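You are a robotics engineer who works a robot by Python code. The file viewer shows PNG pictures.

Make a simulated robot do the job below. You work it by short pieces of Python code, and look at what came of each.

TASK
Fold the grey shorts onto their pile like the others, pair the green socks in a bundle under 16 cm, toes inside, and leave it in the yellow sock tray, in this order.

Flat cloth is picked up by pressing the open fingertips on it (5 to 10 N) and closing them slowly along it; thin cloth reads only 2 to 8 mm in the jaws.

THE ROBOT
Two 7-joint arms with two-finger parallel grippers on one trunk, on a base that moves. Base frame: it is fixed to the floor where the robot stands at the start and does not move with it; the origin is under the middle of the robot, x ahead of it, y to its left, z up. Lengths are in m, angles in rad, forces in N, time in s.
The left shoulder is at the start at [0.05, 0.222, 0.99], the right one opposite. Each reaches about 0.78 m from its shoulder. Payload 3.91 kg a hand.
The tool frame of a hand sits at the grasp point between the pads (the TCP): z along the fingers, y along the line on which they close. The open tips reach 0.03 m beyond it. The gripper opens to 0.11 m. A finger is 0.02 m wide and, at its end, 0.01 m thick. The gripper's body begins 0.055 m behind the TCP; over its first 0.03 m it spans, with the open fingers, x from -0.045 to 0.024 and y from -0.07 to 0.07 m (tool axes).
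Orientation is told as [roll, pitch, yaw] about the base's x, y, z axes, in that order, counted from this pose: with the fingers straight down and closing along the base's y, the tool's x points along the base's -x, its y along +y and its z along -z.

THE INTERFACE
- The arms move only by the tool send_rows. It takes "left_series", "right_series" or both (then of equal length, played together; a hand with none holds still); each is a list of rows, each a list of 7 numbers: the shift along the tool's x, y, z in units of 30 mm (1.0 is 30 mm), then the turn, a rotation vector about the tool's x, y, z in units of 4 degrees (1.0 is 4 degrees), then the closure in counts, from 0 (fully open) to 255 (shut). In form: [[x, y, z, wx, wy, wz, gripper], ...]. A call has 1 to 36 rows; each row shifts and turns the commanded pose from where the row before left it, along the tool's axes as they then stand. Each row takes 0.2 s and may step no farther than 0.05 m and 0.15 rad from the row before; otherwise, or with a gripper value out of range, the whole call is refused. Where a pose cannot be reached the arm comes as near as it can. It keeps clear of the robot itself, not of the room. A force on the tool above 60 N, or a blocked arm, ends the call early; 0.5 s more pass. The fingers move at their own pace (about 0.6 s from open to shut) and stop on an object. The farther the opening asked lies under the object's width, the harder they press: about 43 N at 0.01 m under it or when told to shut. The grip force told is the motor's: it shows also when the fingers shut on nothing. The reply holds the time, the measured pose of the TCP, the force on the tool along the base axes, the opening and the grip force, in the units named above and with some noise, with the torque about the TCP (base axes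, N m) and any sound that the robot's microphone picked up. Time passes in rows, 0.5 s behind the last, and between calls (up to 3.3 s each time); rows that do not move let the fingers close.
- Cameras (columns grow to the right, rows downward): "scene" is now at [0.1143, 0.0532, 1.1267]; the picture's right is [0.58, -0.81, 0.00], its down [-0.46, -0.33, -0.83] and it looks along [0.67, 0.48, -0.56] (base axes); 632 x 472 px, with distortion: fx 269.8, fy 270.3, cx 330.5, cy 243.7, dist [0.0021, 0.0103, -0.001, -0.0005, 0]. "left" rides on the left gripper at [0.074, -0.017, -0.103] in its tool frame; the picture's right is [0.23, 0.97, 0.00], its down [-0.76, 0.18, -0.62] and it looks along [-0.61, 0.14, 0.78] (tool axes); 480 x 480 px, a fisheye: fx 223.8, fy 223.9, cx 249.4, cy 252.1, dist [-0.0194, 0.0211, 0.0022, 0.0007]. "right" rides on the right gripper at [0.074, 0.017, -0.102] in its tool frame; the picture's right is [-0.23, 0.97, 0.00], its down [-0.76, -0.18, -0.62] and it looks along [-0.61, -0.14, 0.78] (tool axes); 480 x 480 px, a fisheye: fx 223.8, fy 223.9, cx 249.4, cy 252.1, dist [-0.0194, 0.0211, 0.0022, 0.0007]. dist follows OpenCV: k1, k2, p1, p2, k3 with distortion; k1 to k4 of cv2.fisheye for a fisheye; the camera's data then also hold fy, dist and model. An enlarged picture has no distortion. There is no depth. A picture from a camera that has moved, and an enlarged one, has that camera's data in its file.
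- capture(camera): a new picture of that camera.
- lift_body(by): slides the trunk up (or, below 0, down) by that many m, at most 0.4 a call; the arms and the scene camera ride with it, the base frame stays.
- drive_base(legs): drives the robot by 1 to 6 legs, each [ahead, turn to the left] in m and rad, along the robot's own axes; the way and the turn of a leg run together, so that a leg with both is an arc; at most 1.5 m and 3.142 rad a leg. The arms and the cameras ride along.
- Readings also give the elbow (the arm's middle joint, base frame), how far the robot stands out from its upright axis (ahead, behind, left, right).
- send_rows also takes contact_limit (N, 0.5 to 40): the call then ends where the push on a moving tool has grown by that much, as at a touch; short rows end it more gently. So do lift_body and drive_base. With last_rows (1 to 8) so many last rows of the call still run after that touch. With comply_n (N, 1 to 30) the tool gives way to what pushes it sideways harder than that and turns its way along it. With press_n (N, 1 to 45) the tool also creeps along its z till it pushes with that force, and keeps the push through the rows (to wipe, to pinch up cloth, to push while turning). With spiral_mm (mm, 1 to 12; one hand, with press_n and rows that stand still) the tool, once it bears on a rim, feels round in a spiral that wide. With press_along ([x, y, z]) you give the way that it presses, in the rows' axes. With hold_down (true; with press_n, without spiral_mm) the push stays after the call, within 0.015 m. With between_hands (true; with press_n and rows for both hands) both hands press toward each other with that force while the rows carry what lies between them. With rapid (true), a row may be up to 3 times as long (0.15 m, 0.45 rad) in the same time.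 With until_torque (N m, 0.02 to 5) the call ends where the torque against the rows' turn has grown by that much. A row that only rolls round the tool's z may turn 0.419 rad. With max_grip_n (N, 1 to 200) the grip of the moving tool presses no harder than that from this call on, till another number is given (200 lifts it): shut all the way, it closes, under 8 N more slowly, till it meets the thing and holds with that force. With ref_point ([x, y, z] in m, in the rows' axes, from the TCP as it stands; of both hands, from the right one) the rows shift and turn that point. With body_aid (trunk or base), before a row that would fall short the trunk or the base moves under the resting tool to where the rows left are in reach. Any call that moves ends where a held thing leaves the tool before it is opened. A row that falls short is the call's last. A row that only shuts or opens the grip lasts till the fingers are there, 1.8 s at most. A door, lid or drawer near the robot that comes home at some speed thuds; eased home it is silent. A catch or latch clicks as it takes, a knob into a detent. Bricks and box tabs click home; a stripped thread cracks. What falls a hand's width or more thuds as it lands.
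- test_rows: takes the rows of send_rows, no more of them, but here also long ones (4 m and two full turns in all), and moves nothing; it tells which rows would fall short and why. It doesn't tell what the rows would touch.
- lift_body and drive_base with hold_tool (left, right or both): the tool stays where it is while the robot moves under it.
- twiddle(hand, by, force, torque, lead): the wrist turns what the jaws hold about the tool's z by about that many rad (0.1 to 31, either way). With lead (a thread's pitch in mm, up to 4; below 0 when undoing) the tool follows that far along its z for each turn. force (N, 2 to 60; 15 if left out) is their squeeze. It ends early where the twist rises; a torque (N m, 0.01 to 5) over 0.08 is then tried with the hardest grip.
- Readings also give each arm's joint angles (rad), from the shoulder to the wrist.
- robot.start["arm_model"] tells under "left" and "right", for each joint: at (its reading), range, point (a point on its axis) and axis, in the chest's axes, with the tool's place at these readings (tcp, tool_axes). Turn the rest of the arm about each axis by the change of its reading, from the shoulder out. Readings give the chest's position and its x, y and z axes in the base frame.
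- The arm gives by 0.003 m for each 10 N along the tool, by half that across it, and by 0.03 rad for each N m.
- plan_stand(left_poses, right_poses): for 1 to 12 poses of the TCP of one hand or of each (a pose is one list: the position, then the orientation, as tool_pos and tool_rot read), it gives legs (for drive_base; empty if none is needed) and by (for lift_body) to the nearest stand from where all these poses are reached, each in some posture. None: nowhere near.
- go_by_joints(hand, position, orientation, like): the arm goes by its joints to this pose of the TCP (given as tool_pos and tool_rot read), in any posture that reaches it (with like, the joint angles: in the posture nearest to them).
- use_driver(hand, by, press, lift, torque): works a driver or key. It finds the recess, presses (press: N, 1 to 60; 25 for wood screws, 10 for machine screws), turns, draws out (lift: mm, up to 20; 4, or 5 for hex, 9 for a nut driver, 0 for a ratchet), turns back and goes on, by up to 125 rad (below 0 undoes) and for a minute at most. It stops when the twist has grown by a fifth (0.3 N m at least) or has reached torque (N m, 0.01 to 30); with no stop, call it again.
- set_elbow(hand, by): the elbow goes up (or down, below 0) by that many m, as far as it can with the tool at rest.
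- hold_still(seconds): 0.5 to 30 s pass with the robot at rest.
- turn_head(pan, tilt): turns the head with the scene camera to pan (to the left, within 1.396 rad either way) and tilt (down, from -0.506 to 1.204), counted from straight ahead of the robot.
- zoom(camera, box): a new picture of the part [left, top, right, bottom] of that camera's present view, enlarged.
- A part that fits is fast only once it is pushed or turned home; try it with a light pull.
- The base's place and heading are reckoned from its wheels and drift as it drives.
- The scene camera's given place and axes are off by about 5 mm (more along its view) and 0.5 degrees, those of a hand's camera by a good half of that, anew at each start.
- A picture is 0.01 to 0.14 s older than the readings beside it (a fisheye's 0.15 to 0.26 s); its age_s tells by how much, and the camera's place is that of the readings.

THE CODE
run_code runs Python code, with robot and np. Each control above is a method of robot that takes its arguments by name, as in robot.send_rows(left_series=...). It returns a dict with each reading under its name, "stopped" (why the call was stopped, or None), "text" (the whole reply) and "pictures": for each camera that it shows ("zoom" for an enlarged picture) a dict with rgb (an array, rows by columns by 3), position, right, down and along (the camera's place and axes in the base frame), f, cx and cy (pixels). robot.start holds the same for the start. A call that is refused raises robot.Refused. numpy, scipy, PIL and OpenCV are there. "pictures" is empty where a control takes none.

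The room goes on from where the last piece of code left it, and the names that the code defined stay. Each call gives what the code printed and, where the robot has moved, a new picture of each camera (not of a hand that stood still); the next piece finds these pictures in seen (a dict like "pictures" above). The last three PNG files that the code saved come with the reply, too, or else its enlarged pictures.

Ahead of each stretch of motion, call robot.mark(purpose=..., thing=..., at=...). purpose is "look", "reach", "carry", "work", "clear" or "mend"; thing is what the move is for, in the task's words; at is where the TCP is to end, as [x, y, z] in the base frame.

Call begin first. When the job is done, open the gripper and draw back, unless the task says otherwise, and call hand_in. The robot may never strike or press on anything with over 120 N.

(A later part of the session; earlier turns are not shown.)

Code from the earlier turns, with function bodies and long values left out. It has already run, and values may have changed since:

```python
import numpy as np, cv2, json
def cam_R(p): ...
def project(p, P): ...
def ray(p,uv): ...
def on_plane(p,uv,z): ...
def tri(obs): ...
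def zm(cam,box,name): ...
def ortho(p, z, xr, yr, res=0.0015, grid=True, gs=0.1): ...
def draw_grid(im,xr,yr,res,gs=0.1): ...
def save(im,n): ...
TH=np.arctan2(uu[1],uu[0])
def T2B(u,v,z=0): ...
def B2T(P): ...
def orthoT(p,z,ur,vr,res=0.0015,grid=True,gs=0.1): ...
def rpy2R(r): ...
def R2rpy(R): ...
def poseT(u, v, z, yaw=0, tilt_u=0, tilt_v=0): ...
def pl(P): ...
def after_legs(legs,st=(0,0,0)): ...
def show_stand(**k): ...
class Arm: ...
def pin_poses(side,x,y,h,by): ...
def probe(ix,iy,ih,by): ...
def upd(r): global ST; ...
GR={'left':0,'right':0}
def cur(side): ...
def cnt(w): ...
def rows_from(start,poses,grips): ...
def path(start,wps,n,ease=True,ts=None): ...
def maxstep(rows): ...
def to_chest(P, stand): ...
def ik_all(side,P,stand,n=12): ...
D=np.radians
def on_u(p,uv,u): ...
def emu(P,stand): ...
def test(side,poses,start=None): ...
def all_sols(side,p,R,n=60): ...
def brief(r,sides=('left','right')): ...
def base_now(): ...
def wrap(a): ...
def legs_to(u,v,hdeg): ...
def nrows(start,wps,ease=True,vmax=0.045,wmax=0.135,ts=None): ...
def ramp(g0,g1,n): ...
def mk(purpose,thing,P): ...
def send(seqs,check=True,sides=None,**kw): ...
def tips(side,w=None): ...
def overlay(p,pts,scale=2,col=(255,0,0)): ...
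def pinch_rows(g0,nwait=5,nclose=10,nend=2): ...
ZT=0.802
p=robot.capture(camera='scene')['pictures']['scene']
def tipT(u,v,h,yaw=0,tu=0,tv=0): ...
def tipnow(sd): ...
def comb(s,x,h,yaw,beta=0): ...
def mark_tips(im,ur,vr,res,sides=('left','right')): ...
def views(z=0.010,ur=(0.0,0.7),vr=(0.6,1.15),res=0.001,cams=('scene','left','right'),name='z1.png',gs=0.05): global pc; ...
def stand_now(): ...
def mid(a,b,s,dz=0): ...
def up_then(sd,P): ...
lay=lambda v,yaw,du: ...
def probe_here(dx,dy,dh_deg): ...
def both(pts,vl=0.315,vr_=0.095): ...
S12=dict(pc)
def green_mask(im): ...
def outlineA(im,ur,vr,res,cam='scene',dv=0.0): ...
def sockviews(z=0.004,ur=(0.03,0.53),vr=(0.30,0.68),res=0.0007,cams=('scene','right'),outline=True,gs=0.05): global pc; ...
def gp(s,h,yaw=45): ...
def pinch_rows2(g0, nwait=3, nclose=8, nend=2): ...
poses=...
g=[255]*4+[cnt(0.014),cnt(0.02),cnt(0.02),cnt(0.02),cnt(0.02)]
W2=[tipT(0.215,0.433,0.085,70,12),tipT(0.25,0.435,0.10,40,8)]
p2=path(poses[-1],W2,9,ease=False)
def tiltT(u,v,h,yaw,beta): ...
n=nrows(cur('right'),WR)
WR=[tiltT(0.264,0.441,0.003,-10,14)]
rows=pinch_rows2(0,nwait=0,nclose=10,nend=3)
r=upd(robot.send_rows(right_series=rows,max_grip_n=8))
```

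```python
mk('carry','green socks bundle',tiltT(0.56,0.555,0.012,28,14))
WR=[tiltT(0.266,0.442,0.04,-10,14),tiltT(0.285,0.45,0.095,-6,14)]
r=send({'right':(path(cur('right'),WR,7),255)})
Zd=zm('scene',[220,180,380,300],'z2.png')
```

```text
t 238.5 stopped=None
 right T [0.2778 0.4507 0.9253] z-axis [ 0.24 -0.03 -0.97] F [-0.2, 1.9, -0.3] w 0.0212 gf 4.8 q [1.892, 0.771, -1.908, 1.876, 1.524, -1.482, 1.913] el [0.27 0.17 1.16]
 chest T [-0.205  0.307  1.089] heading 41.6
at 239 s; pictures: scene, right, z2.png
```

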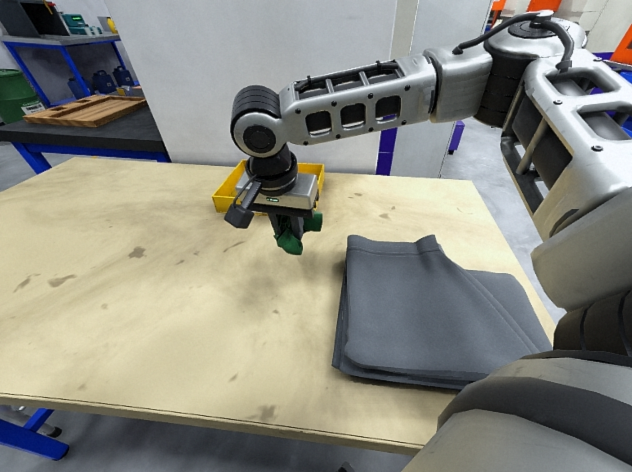

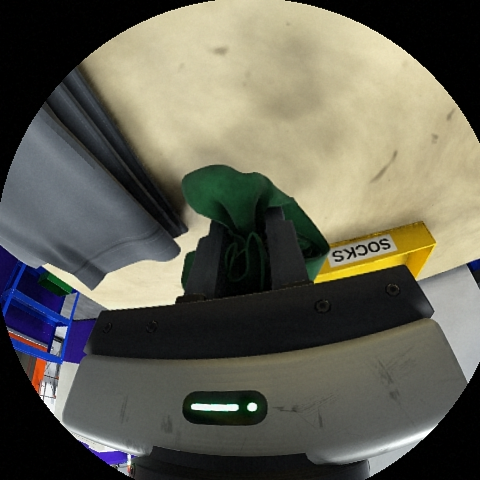

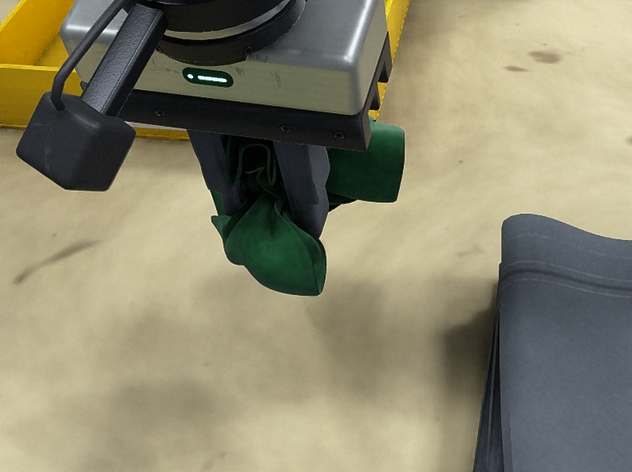

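```python
WR=[tiltT(0.455,0.518,0.11,20,15)]
n=nrows(cur('right'),WR,vmax=0.035,wmax=0.1)
r=send({'right':(path(cur('right'),WR,n),255)})
print(probe_here(0,0,30))
c,h=base_now()
r=upd(robot.drive_base(legs=[[0.0,float(wrap(TH+D(67)-h))]],hold_tool='right')); brief(r)
robot.turn_head(pan=-0.95,tilt=0.65)
sockviews(z=0.0,ur=(0.3,0.78),vr=(0.33,0.78),res=0.0008,gs=0.05,outline=False,cams=('scene','right'))
```

```text
t 240.5 stopped=None
 right T [0.4475 0.515  0.9419] z-axis [ 0.24  0.1  -0.96] F [-0.3, 2.0, -0.1] w 0.0185 gf 5.7 q [1.759, 0.56, -1.827, 1.016, 1.599, -1.335, 0.831] el [0.27 0.24 1.13]
 chest T [-0.205  0.307  1.089] heading 41.6
[(array([-0.205,  0.307]), 72, [[0.0, 0.524]])]
t 244.8 stopped=None
 left T [-0.2405  0.8697  1.0813] z-axis [ 0.23 -0.1  -0.97] F [-2.7, 0.0, 0.1] w 0.0353 gf 0.0 q [1.768, 0.796, -1.279, 1.302, 1.822, -1.881, -0.948] el [-0.48  0.72  1.14]
 right T [0.4509 0.5069 0.9413] z-axis [ 0.24  0.09 -0.97] F [-1.9, 1.2, -1.0] w 0.0185 gf 6.1 q [1.892, 1.37, -1.84, 1.534, 1.421, -1.468, 0.976] el [0.31 0.22 1.11]
 chest T [-0.205  0.307  1.09 ] heading 66.2
at 246 s; pictures: scene, right, left, z1.png
```

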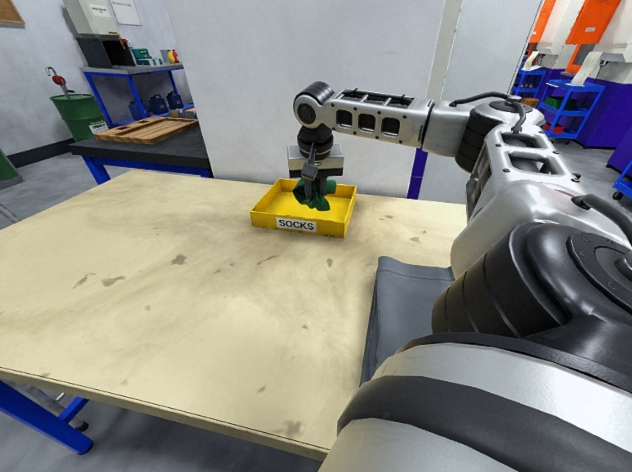

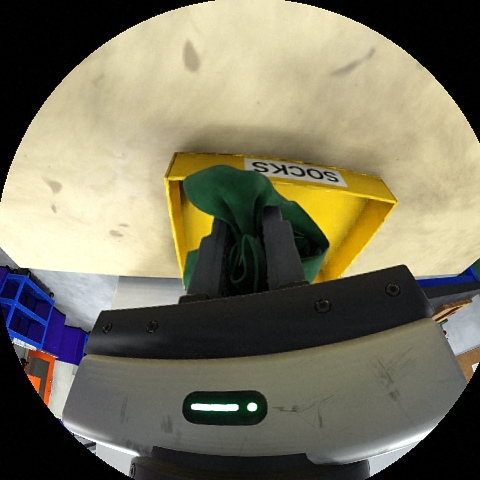

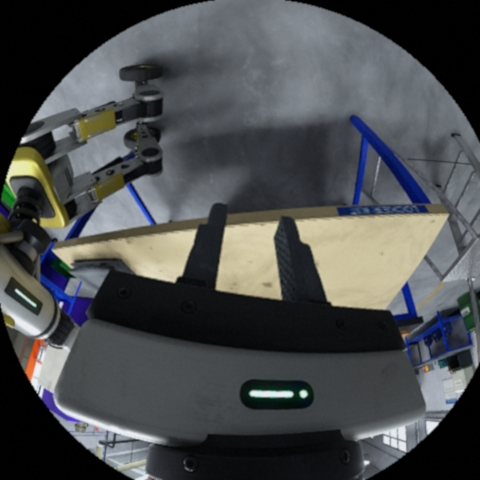

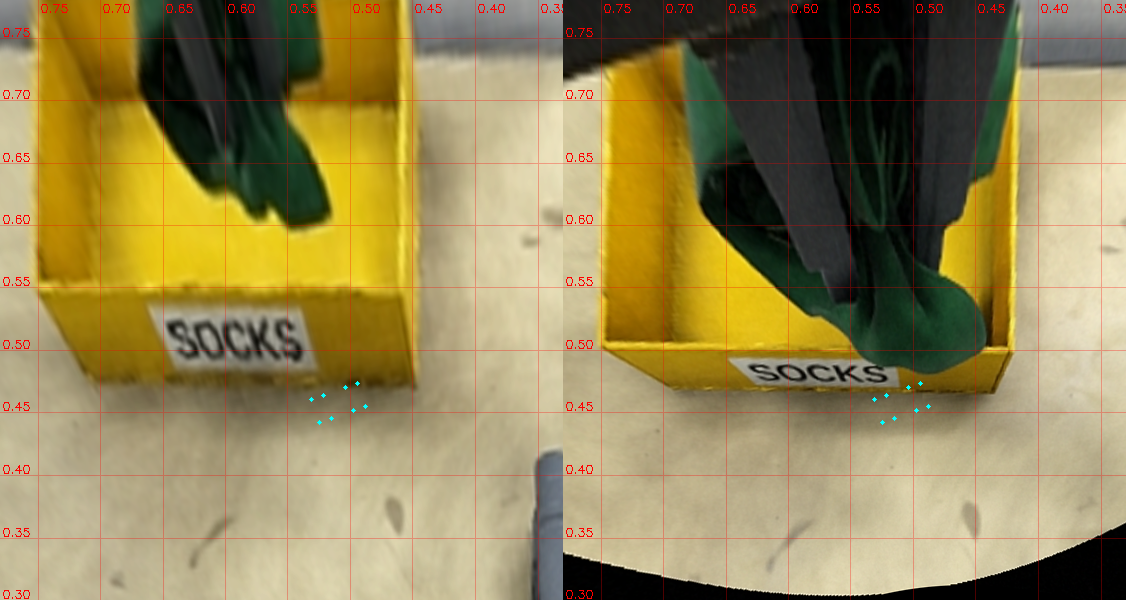

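```python
WR=[tiltT(0.53,0.542,0.105,23,16),tiltT(0.565,0.554,0.07,25,17),tiltT(0.568,0.555,0.011,25,17)]
r=send({'right':(path(cur('right'),WR,11),255)}); print(tipnow('right'))
Zd=zm('scene',[235,130,375,245],'z2.png')
```

```text
t 248.6 stopped=None
 right T [0.5598 0.5512 0.8426] z-axis [ 0.27  0.12 -0.96] F [-1.8, 1.9, 1.5] w 0.0185 gf 5.6 q [1.536, 1.0, -1.831, 0.719, 1.642, -1.101, 0.468] el [0.31 0.33 1.08]
 chest T [-0.205  0.307  1.09 ] heading 66.2
[0.56779848 0.55475638 0.01189606]
at 249 s; pictures: scene, right, z2.png
```

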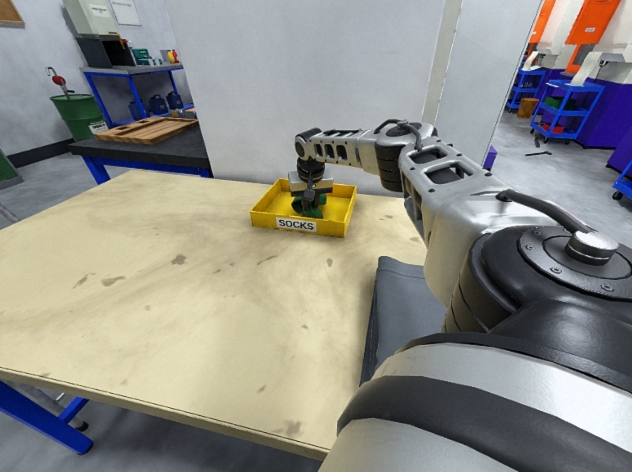

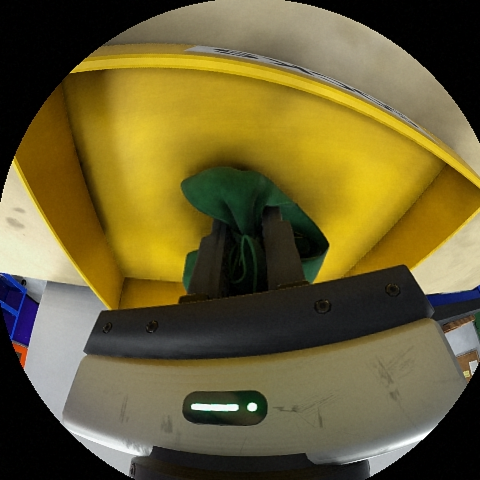

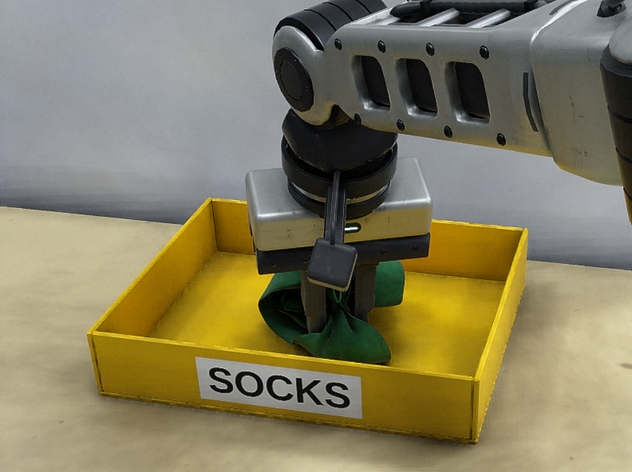

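```python
mk('clear','green socks bundle',tiltT(0.53,0.538,0.14,25,17))
p0=tiltT(0.568,0.555,0.011,25,17)
def back(d): return p0[0]-d*p0[1][:,2],p0[1]
poses=[back(0.001*i) for i in range(1,6)]+[back(d) for d in (0.012,0.025,0.045,0.07,0.095,0.118,0.132)]
g=[cnt(w) for w in (0.032,0.046,0.06,0.075,0.088)]+[cnt(0.095)]*7
r=send({'right':(poses,g)})
sockviews(z=0.02,ur=(0.44,0.72),vr=(0.42,0.72),res=0.0005,gs=0.02,outline=False,cams=('scene','right'))
Zd=zm('scene',[265,170,360,240],'z2.png')
Ze=zm('right',[160,90,340,270],'z3.png')
```

```text
t 252.3 stopped=None
 right T [0.5257 0.5341 0.9677] z-axis [ 0.26  0.13 -0.96] F [-1.6, 1.7, -0.3] w 0.0953 gf 0.0 q [1.862, 1.18, -1.806, 1.08, 1.485, -1.405, 0.613] el [0.31 0.27 1.12]
 chest T [-0.205  0.307  1.091] heading 66.2
at 252 s; pictures: scene, right, z1.png, z2.png, z3.png
```

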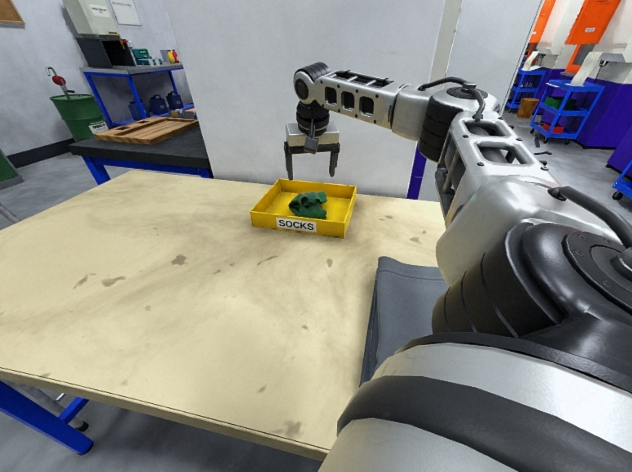

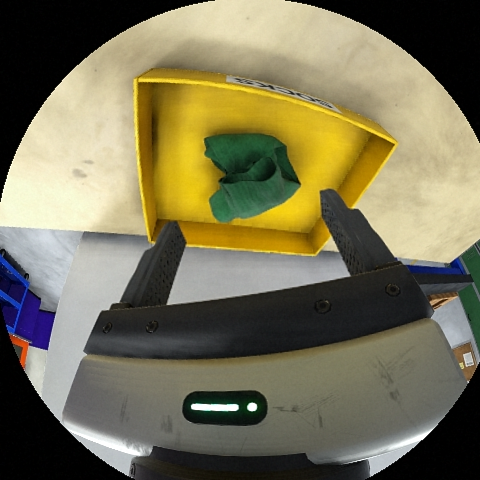

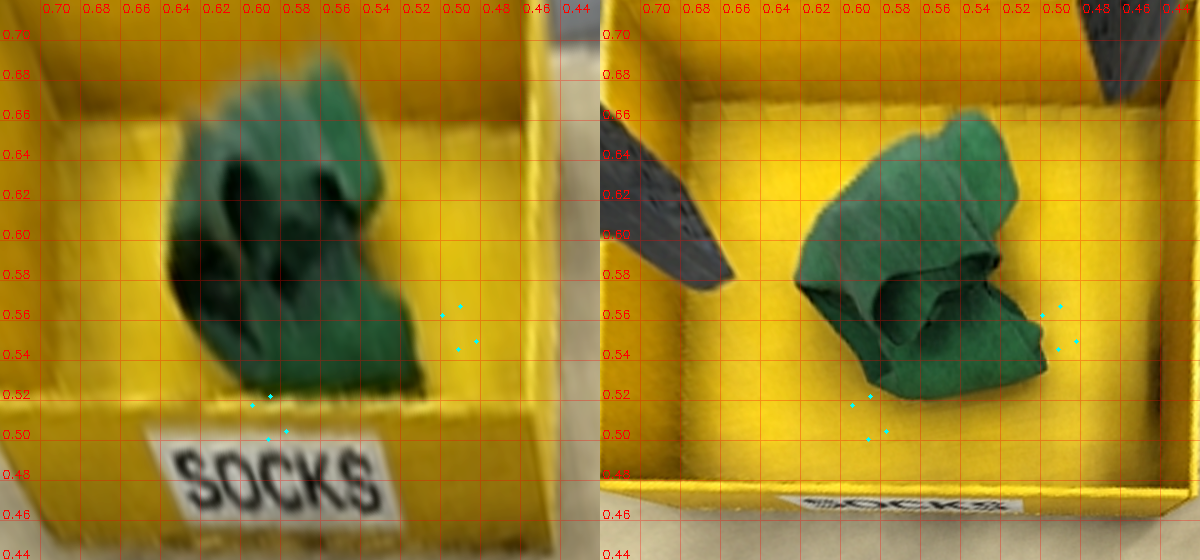

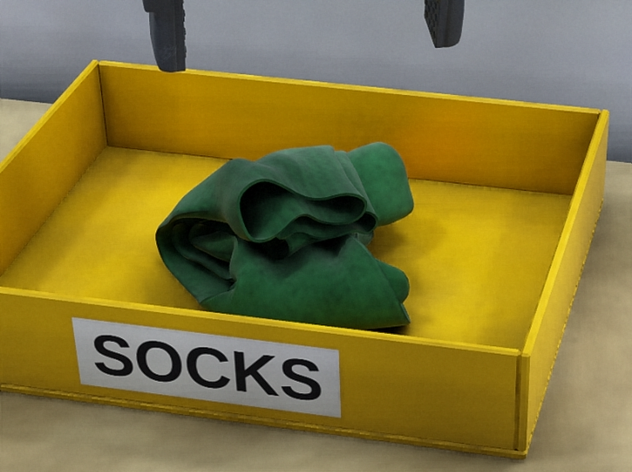

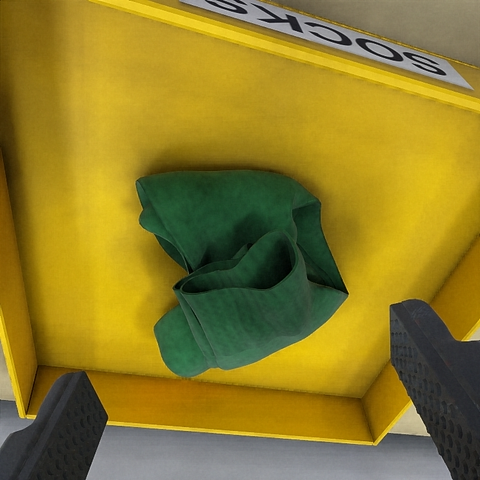

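```python
pts={'roll end top':((388,146),(178,375)),'roll end low':((412,208),(155,327)),'heel corner':((408,322),(137,181)),'left':((157,230),(348,293)),'near left':((200,303),(320,203)),'cuff right':((366,203),(181,288))}
X={}
for k,(a,b) in pts.items():
    P,e=tri([(Zd,a),(Ze,b)]); X[k]=B2T(P)-[0,0,ZT]; print(k,X[k].round(3),np.round(e,1))
ks=list(X); print(sorted([(round(float(np.linalg.norm(X[a]-X[b])),3),a,b) for i,a in enumerate(ks) for b in ks[i+1:]],reverse=True)[:4])
from scipy.spatial.distance import pdist
m=green_mask(Ze['rgb']); m=((Ze['rgb'][...,1].astype(int)-Ze['rgb'][...,0]>8)).astype(np.uint8); m[:140]=0; m[400:]=0; m[:,370:]=0; m[:,115:][:]=m[:,115:]; m[:,:115]=0
cs,_=cv2.findContours(m,cv2.RETR_EXTERNAL,cv2.CHAIN_APPROX_SIMPLE); cc=max(cs,key=cv2.contourArea)[:,0]
for h in (0.005,0.02,0.035): print('silhouette on plane',h,pdist(on_plane(Ze,cc,ZT+h)).max().round(3))
```

```text
roll end top [0.625 0.532 0.054] [11.3  8.7]
roll end low [0.608 0.517 0.033] [12.3  9.5]
heel corner [0.535 0.502 0.018] [12.3 11.1]
left [0.579 0.629 0.02 ] [11.6  8.6]
near left [0.532 0.594 0.015] [12. 10.]
cuff right [0.561 0.526 0.058] [12.2 10.9]
[(0.135, 'heel corner', 'left'), (0.119, 'roll end top', 'near left'), (0.117, 'roll end low', 'left'), (0.113, 'roll end top', 'left')]
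silhouette on plane 0.005 0.158
silhouette on plane 0.02 0.148
silhouette on plane 0.035 0.138
at 252 s; pictures: none, as the robot has not moved
```

```python
WR=[tiltT(0.30,0.42,0.24,25,5)]
n=nrows(cur('right'),WR,vmax=0.04)
mk('clear','green socks bundle',WR[-1])
r=send({'right':(path(cur('right'),WR,n),ramp(GR['right'],0,n)),'left':([cur('left')]*n,ramp(GR['left'],0,n))})
p=robot.capture(camera='right')['pictures']['right']
save(orthoT(p,ZT+0.035,(-0.02,0.75),(-0.05,0.75),0.001,gs=0.05),'z1.png')
Zd=zm('scene',[240,160,370,257],'z2.png')
```

```text
TEST: right hand would fall short: row 9 (row 9: joint 1, 6 at its end (1 is at the shoulder); short by 0.01 m and 0.0 rad; another posture of the arm reaches the last pose; with body_aid the robot looks for a place from which the rows are in reach)
Traceback (most recent call last):
  File "code82", line 5, in <module>
    r=send({'right':(path(cur('right'),WR,n),ramp(GR['right'],0,n)),'left':([cur('left')]*n,ramp(GR['left'],0,n))})
  File "code21", line 12, in send
    print('TEST:',t['text']); raise RuntimeError('short')
                              ^^^^^^^^^^^^^^^^^^^^^^^^^^^
RuntimeError: short
at 252 s; pictures: scene
```

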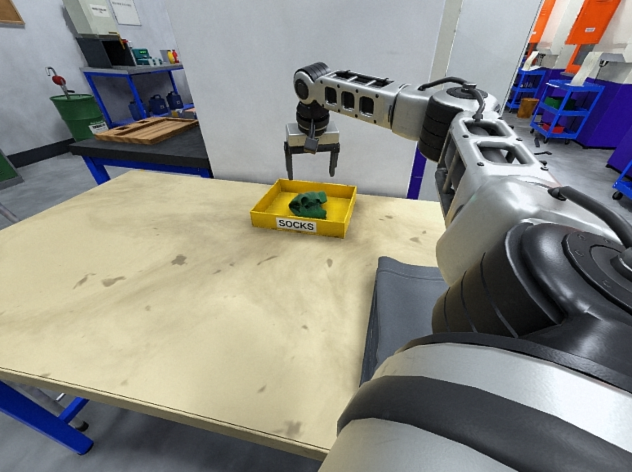

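```python
WR=[tiltT(0.34,0.45,0.20,25,12)]
n=nrows(cur('right'),WR,vmax=0.04)
mk('clear','green socks bundle',WR[-1])
r=send({'right':(path(cur('right'),WR,n),ramp(GR['right'],0,n)),'left':([cur('left')]*n,ramp(GR['left'],0,n))})
p=robot.capture(camera='right')['pictures']['right']
save(orthoT(p,ZT+0.035,(-0.02,0.75),(-0.05,0.75),0.001,gs=0.05),'z1.png')
Zd=zm('scene',[240,160,370,257],'z2.png')
```

```text
t 254.1 stopped=None
 right T [0.3337 0.4469 1.0305] z-axis [ 0.2   0.09 -0.98] F [-0.4, 1.4, 0.5] w 0.1084 gf 0.1 q [2.051, 1.552, -1.609, 2.012, 1.562, -1.88, 1.147] el [0.3  0.16 1.1 ]
 left T [-0.2407  0.8697  1.0812] z-axis [ 0.23 -0.1  -0.97] F [-1.2, 0.7, 0.1] w 0.1100 gf 0.0 q [1.765, 0.796, -1.279, 1.3, 1.822, -1.881, -0.948] el [-0.48  0.72  1.14]
 chest T [-0.205  0.307  1.091] heading 66.2
at 254 s; pictures: scene, right, left, z1.png, z2.png
```

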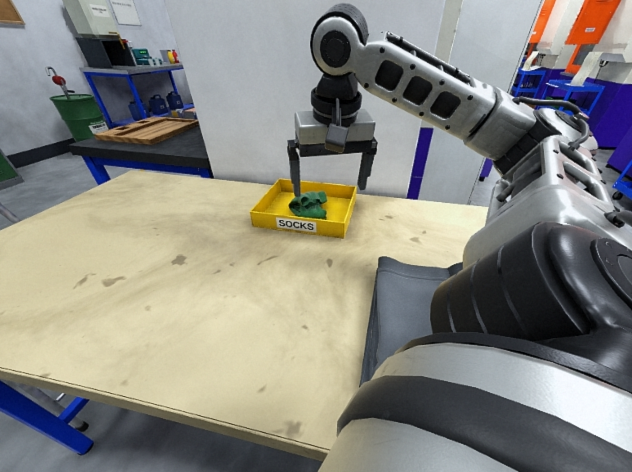

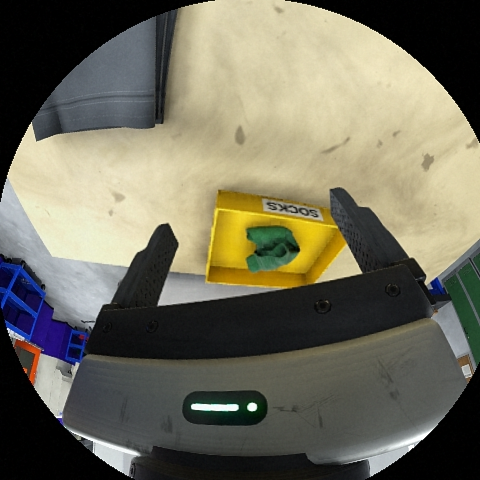

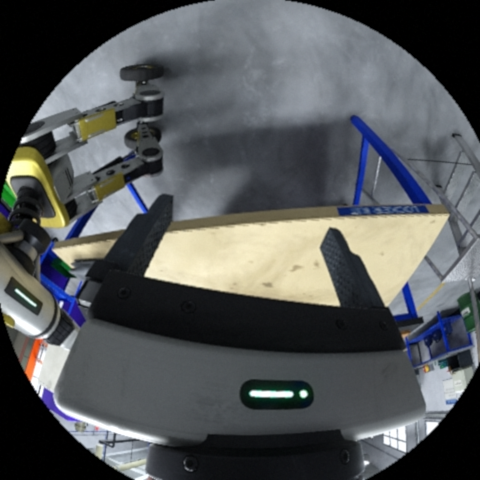

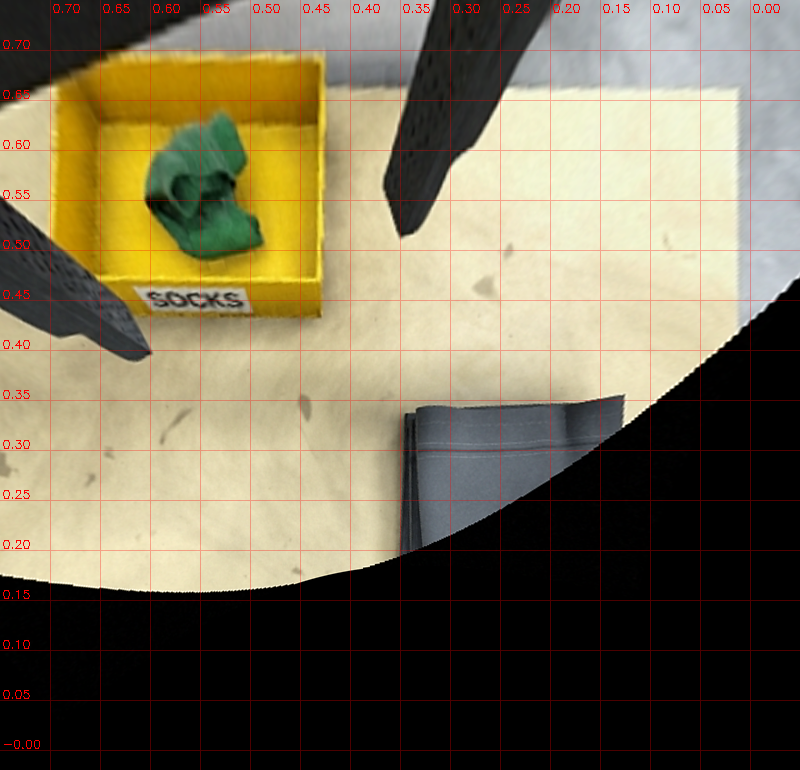

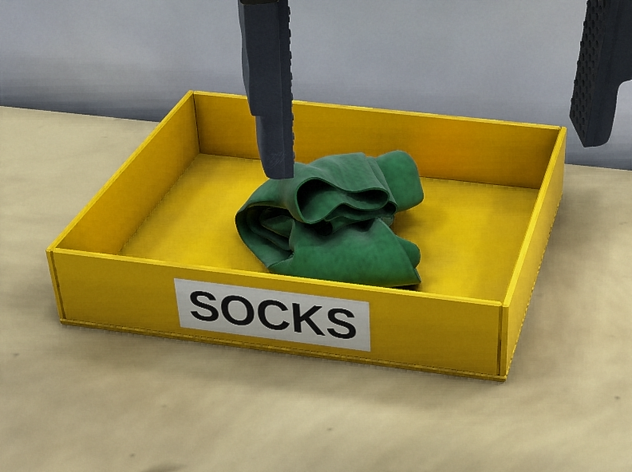

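Request:
hand_in()

```text
Handed in.
```

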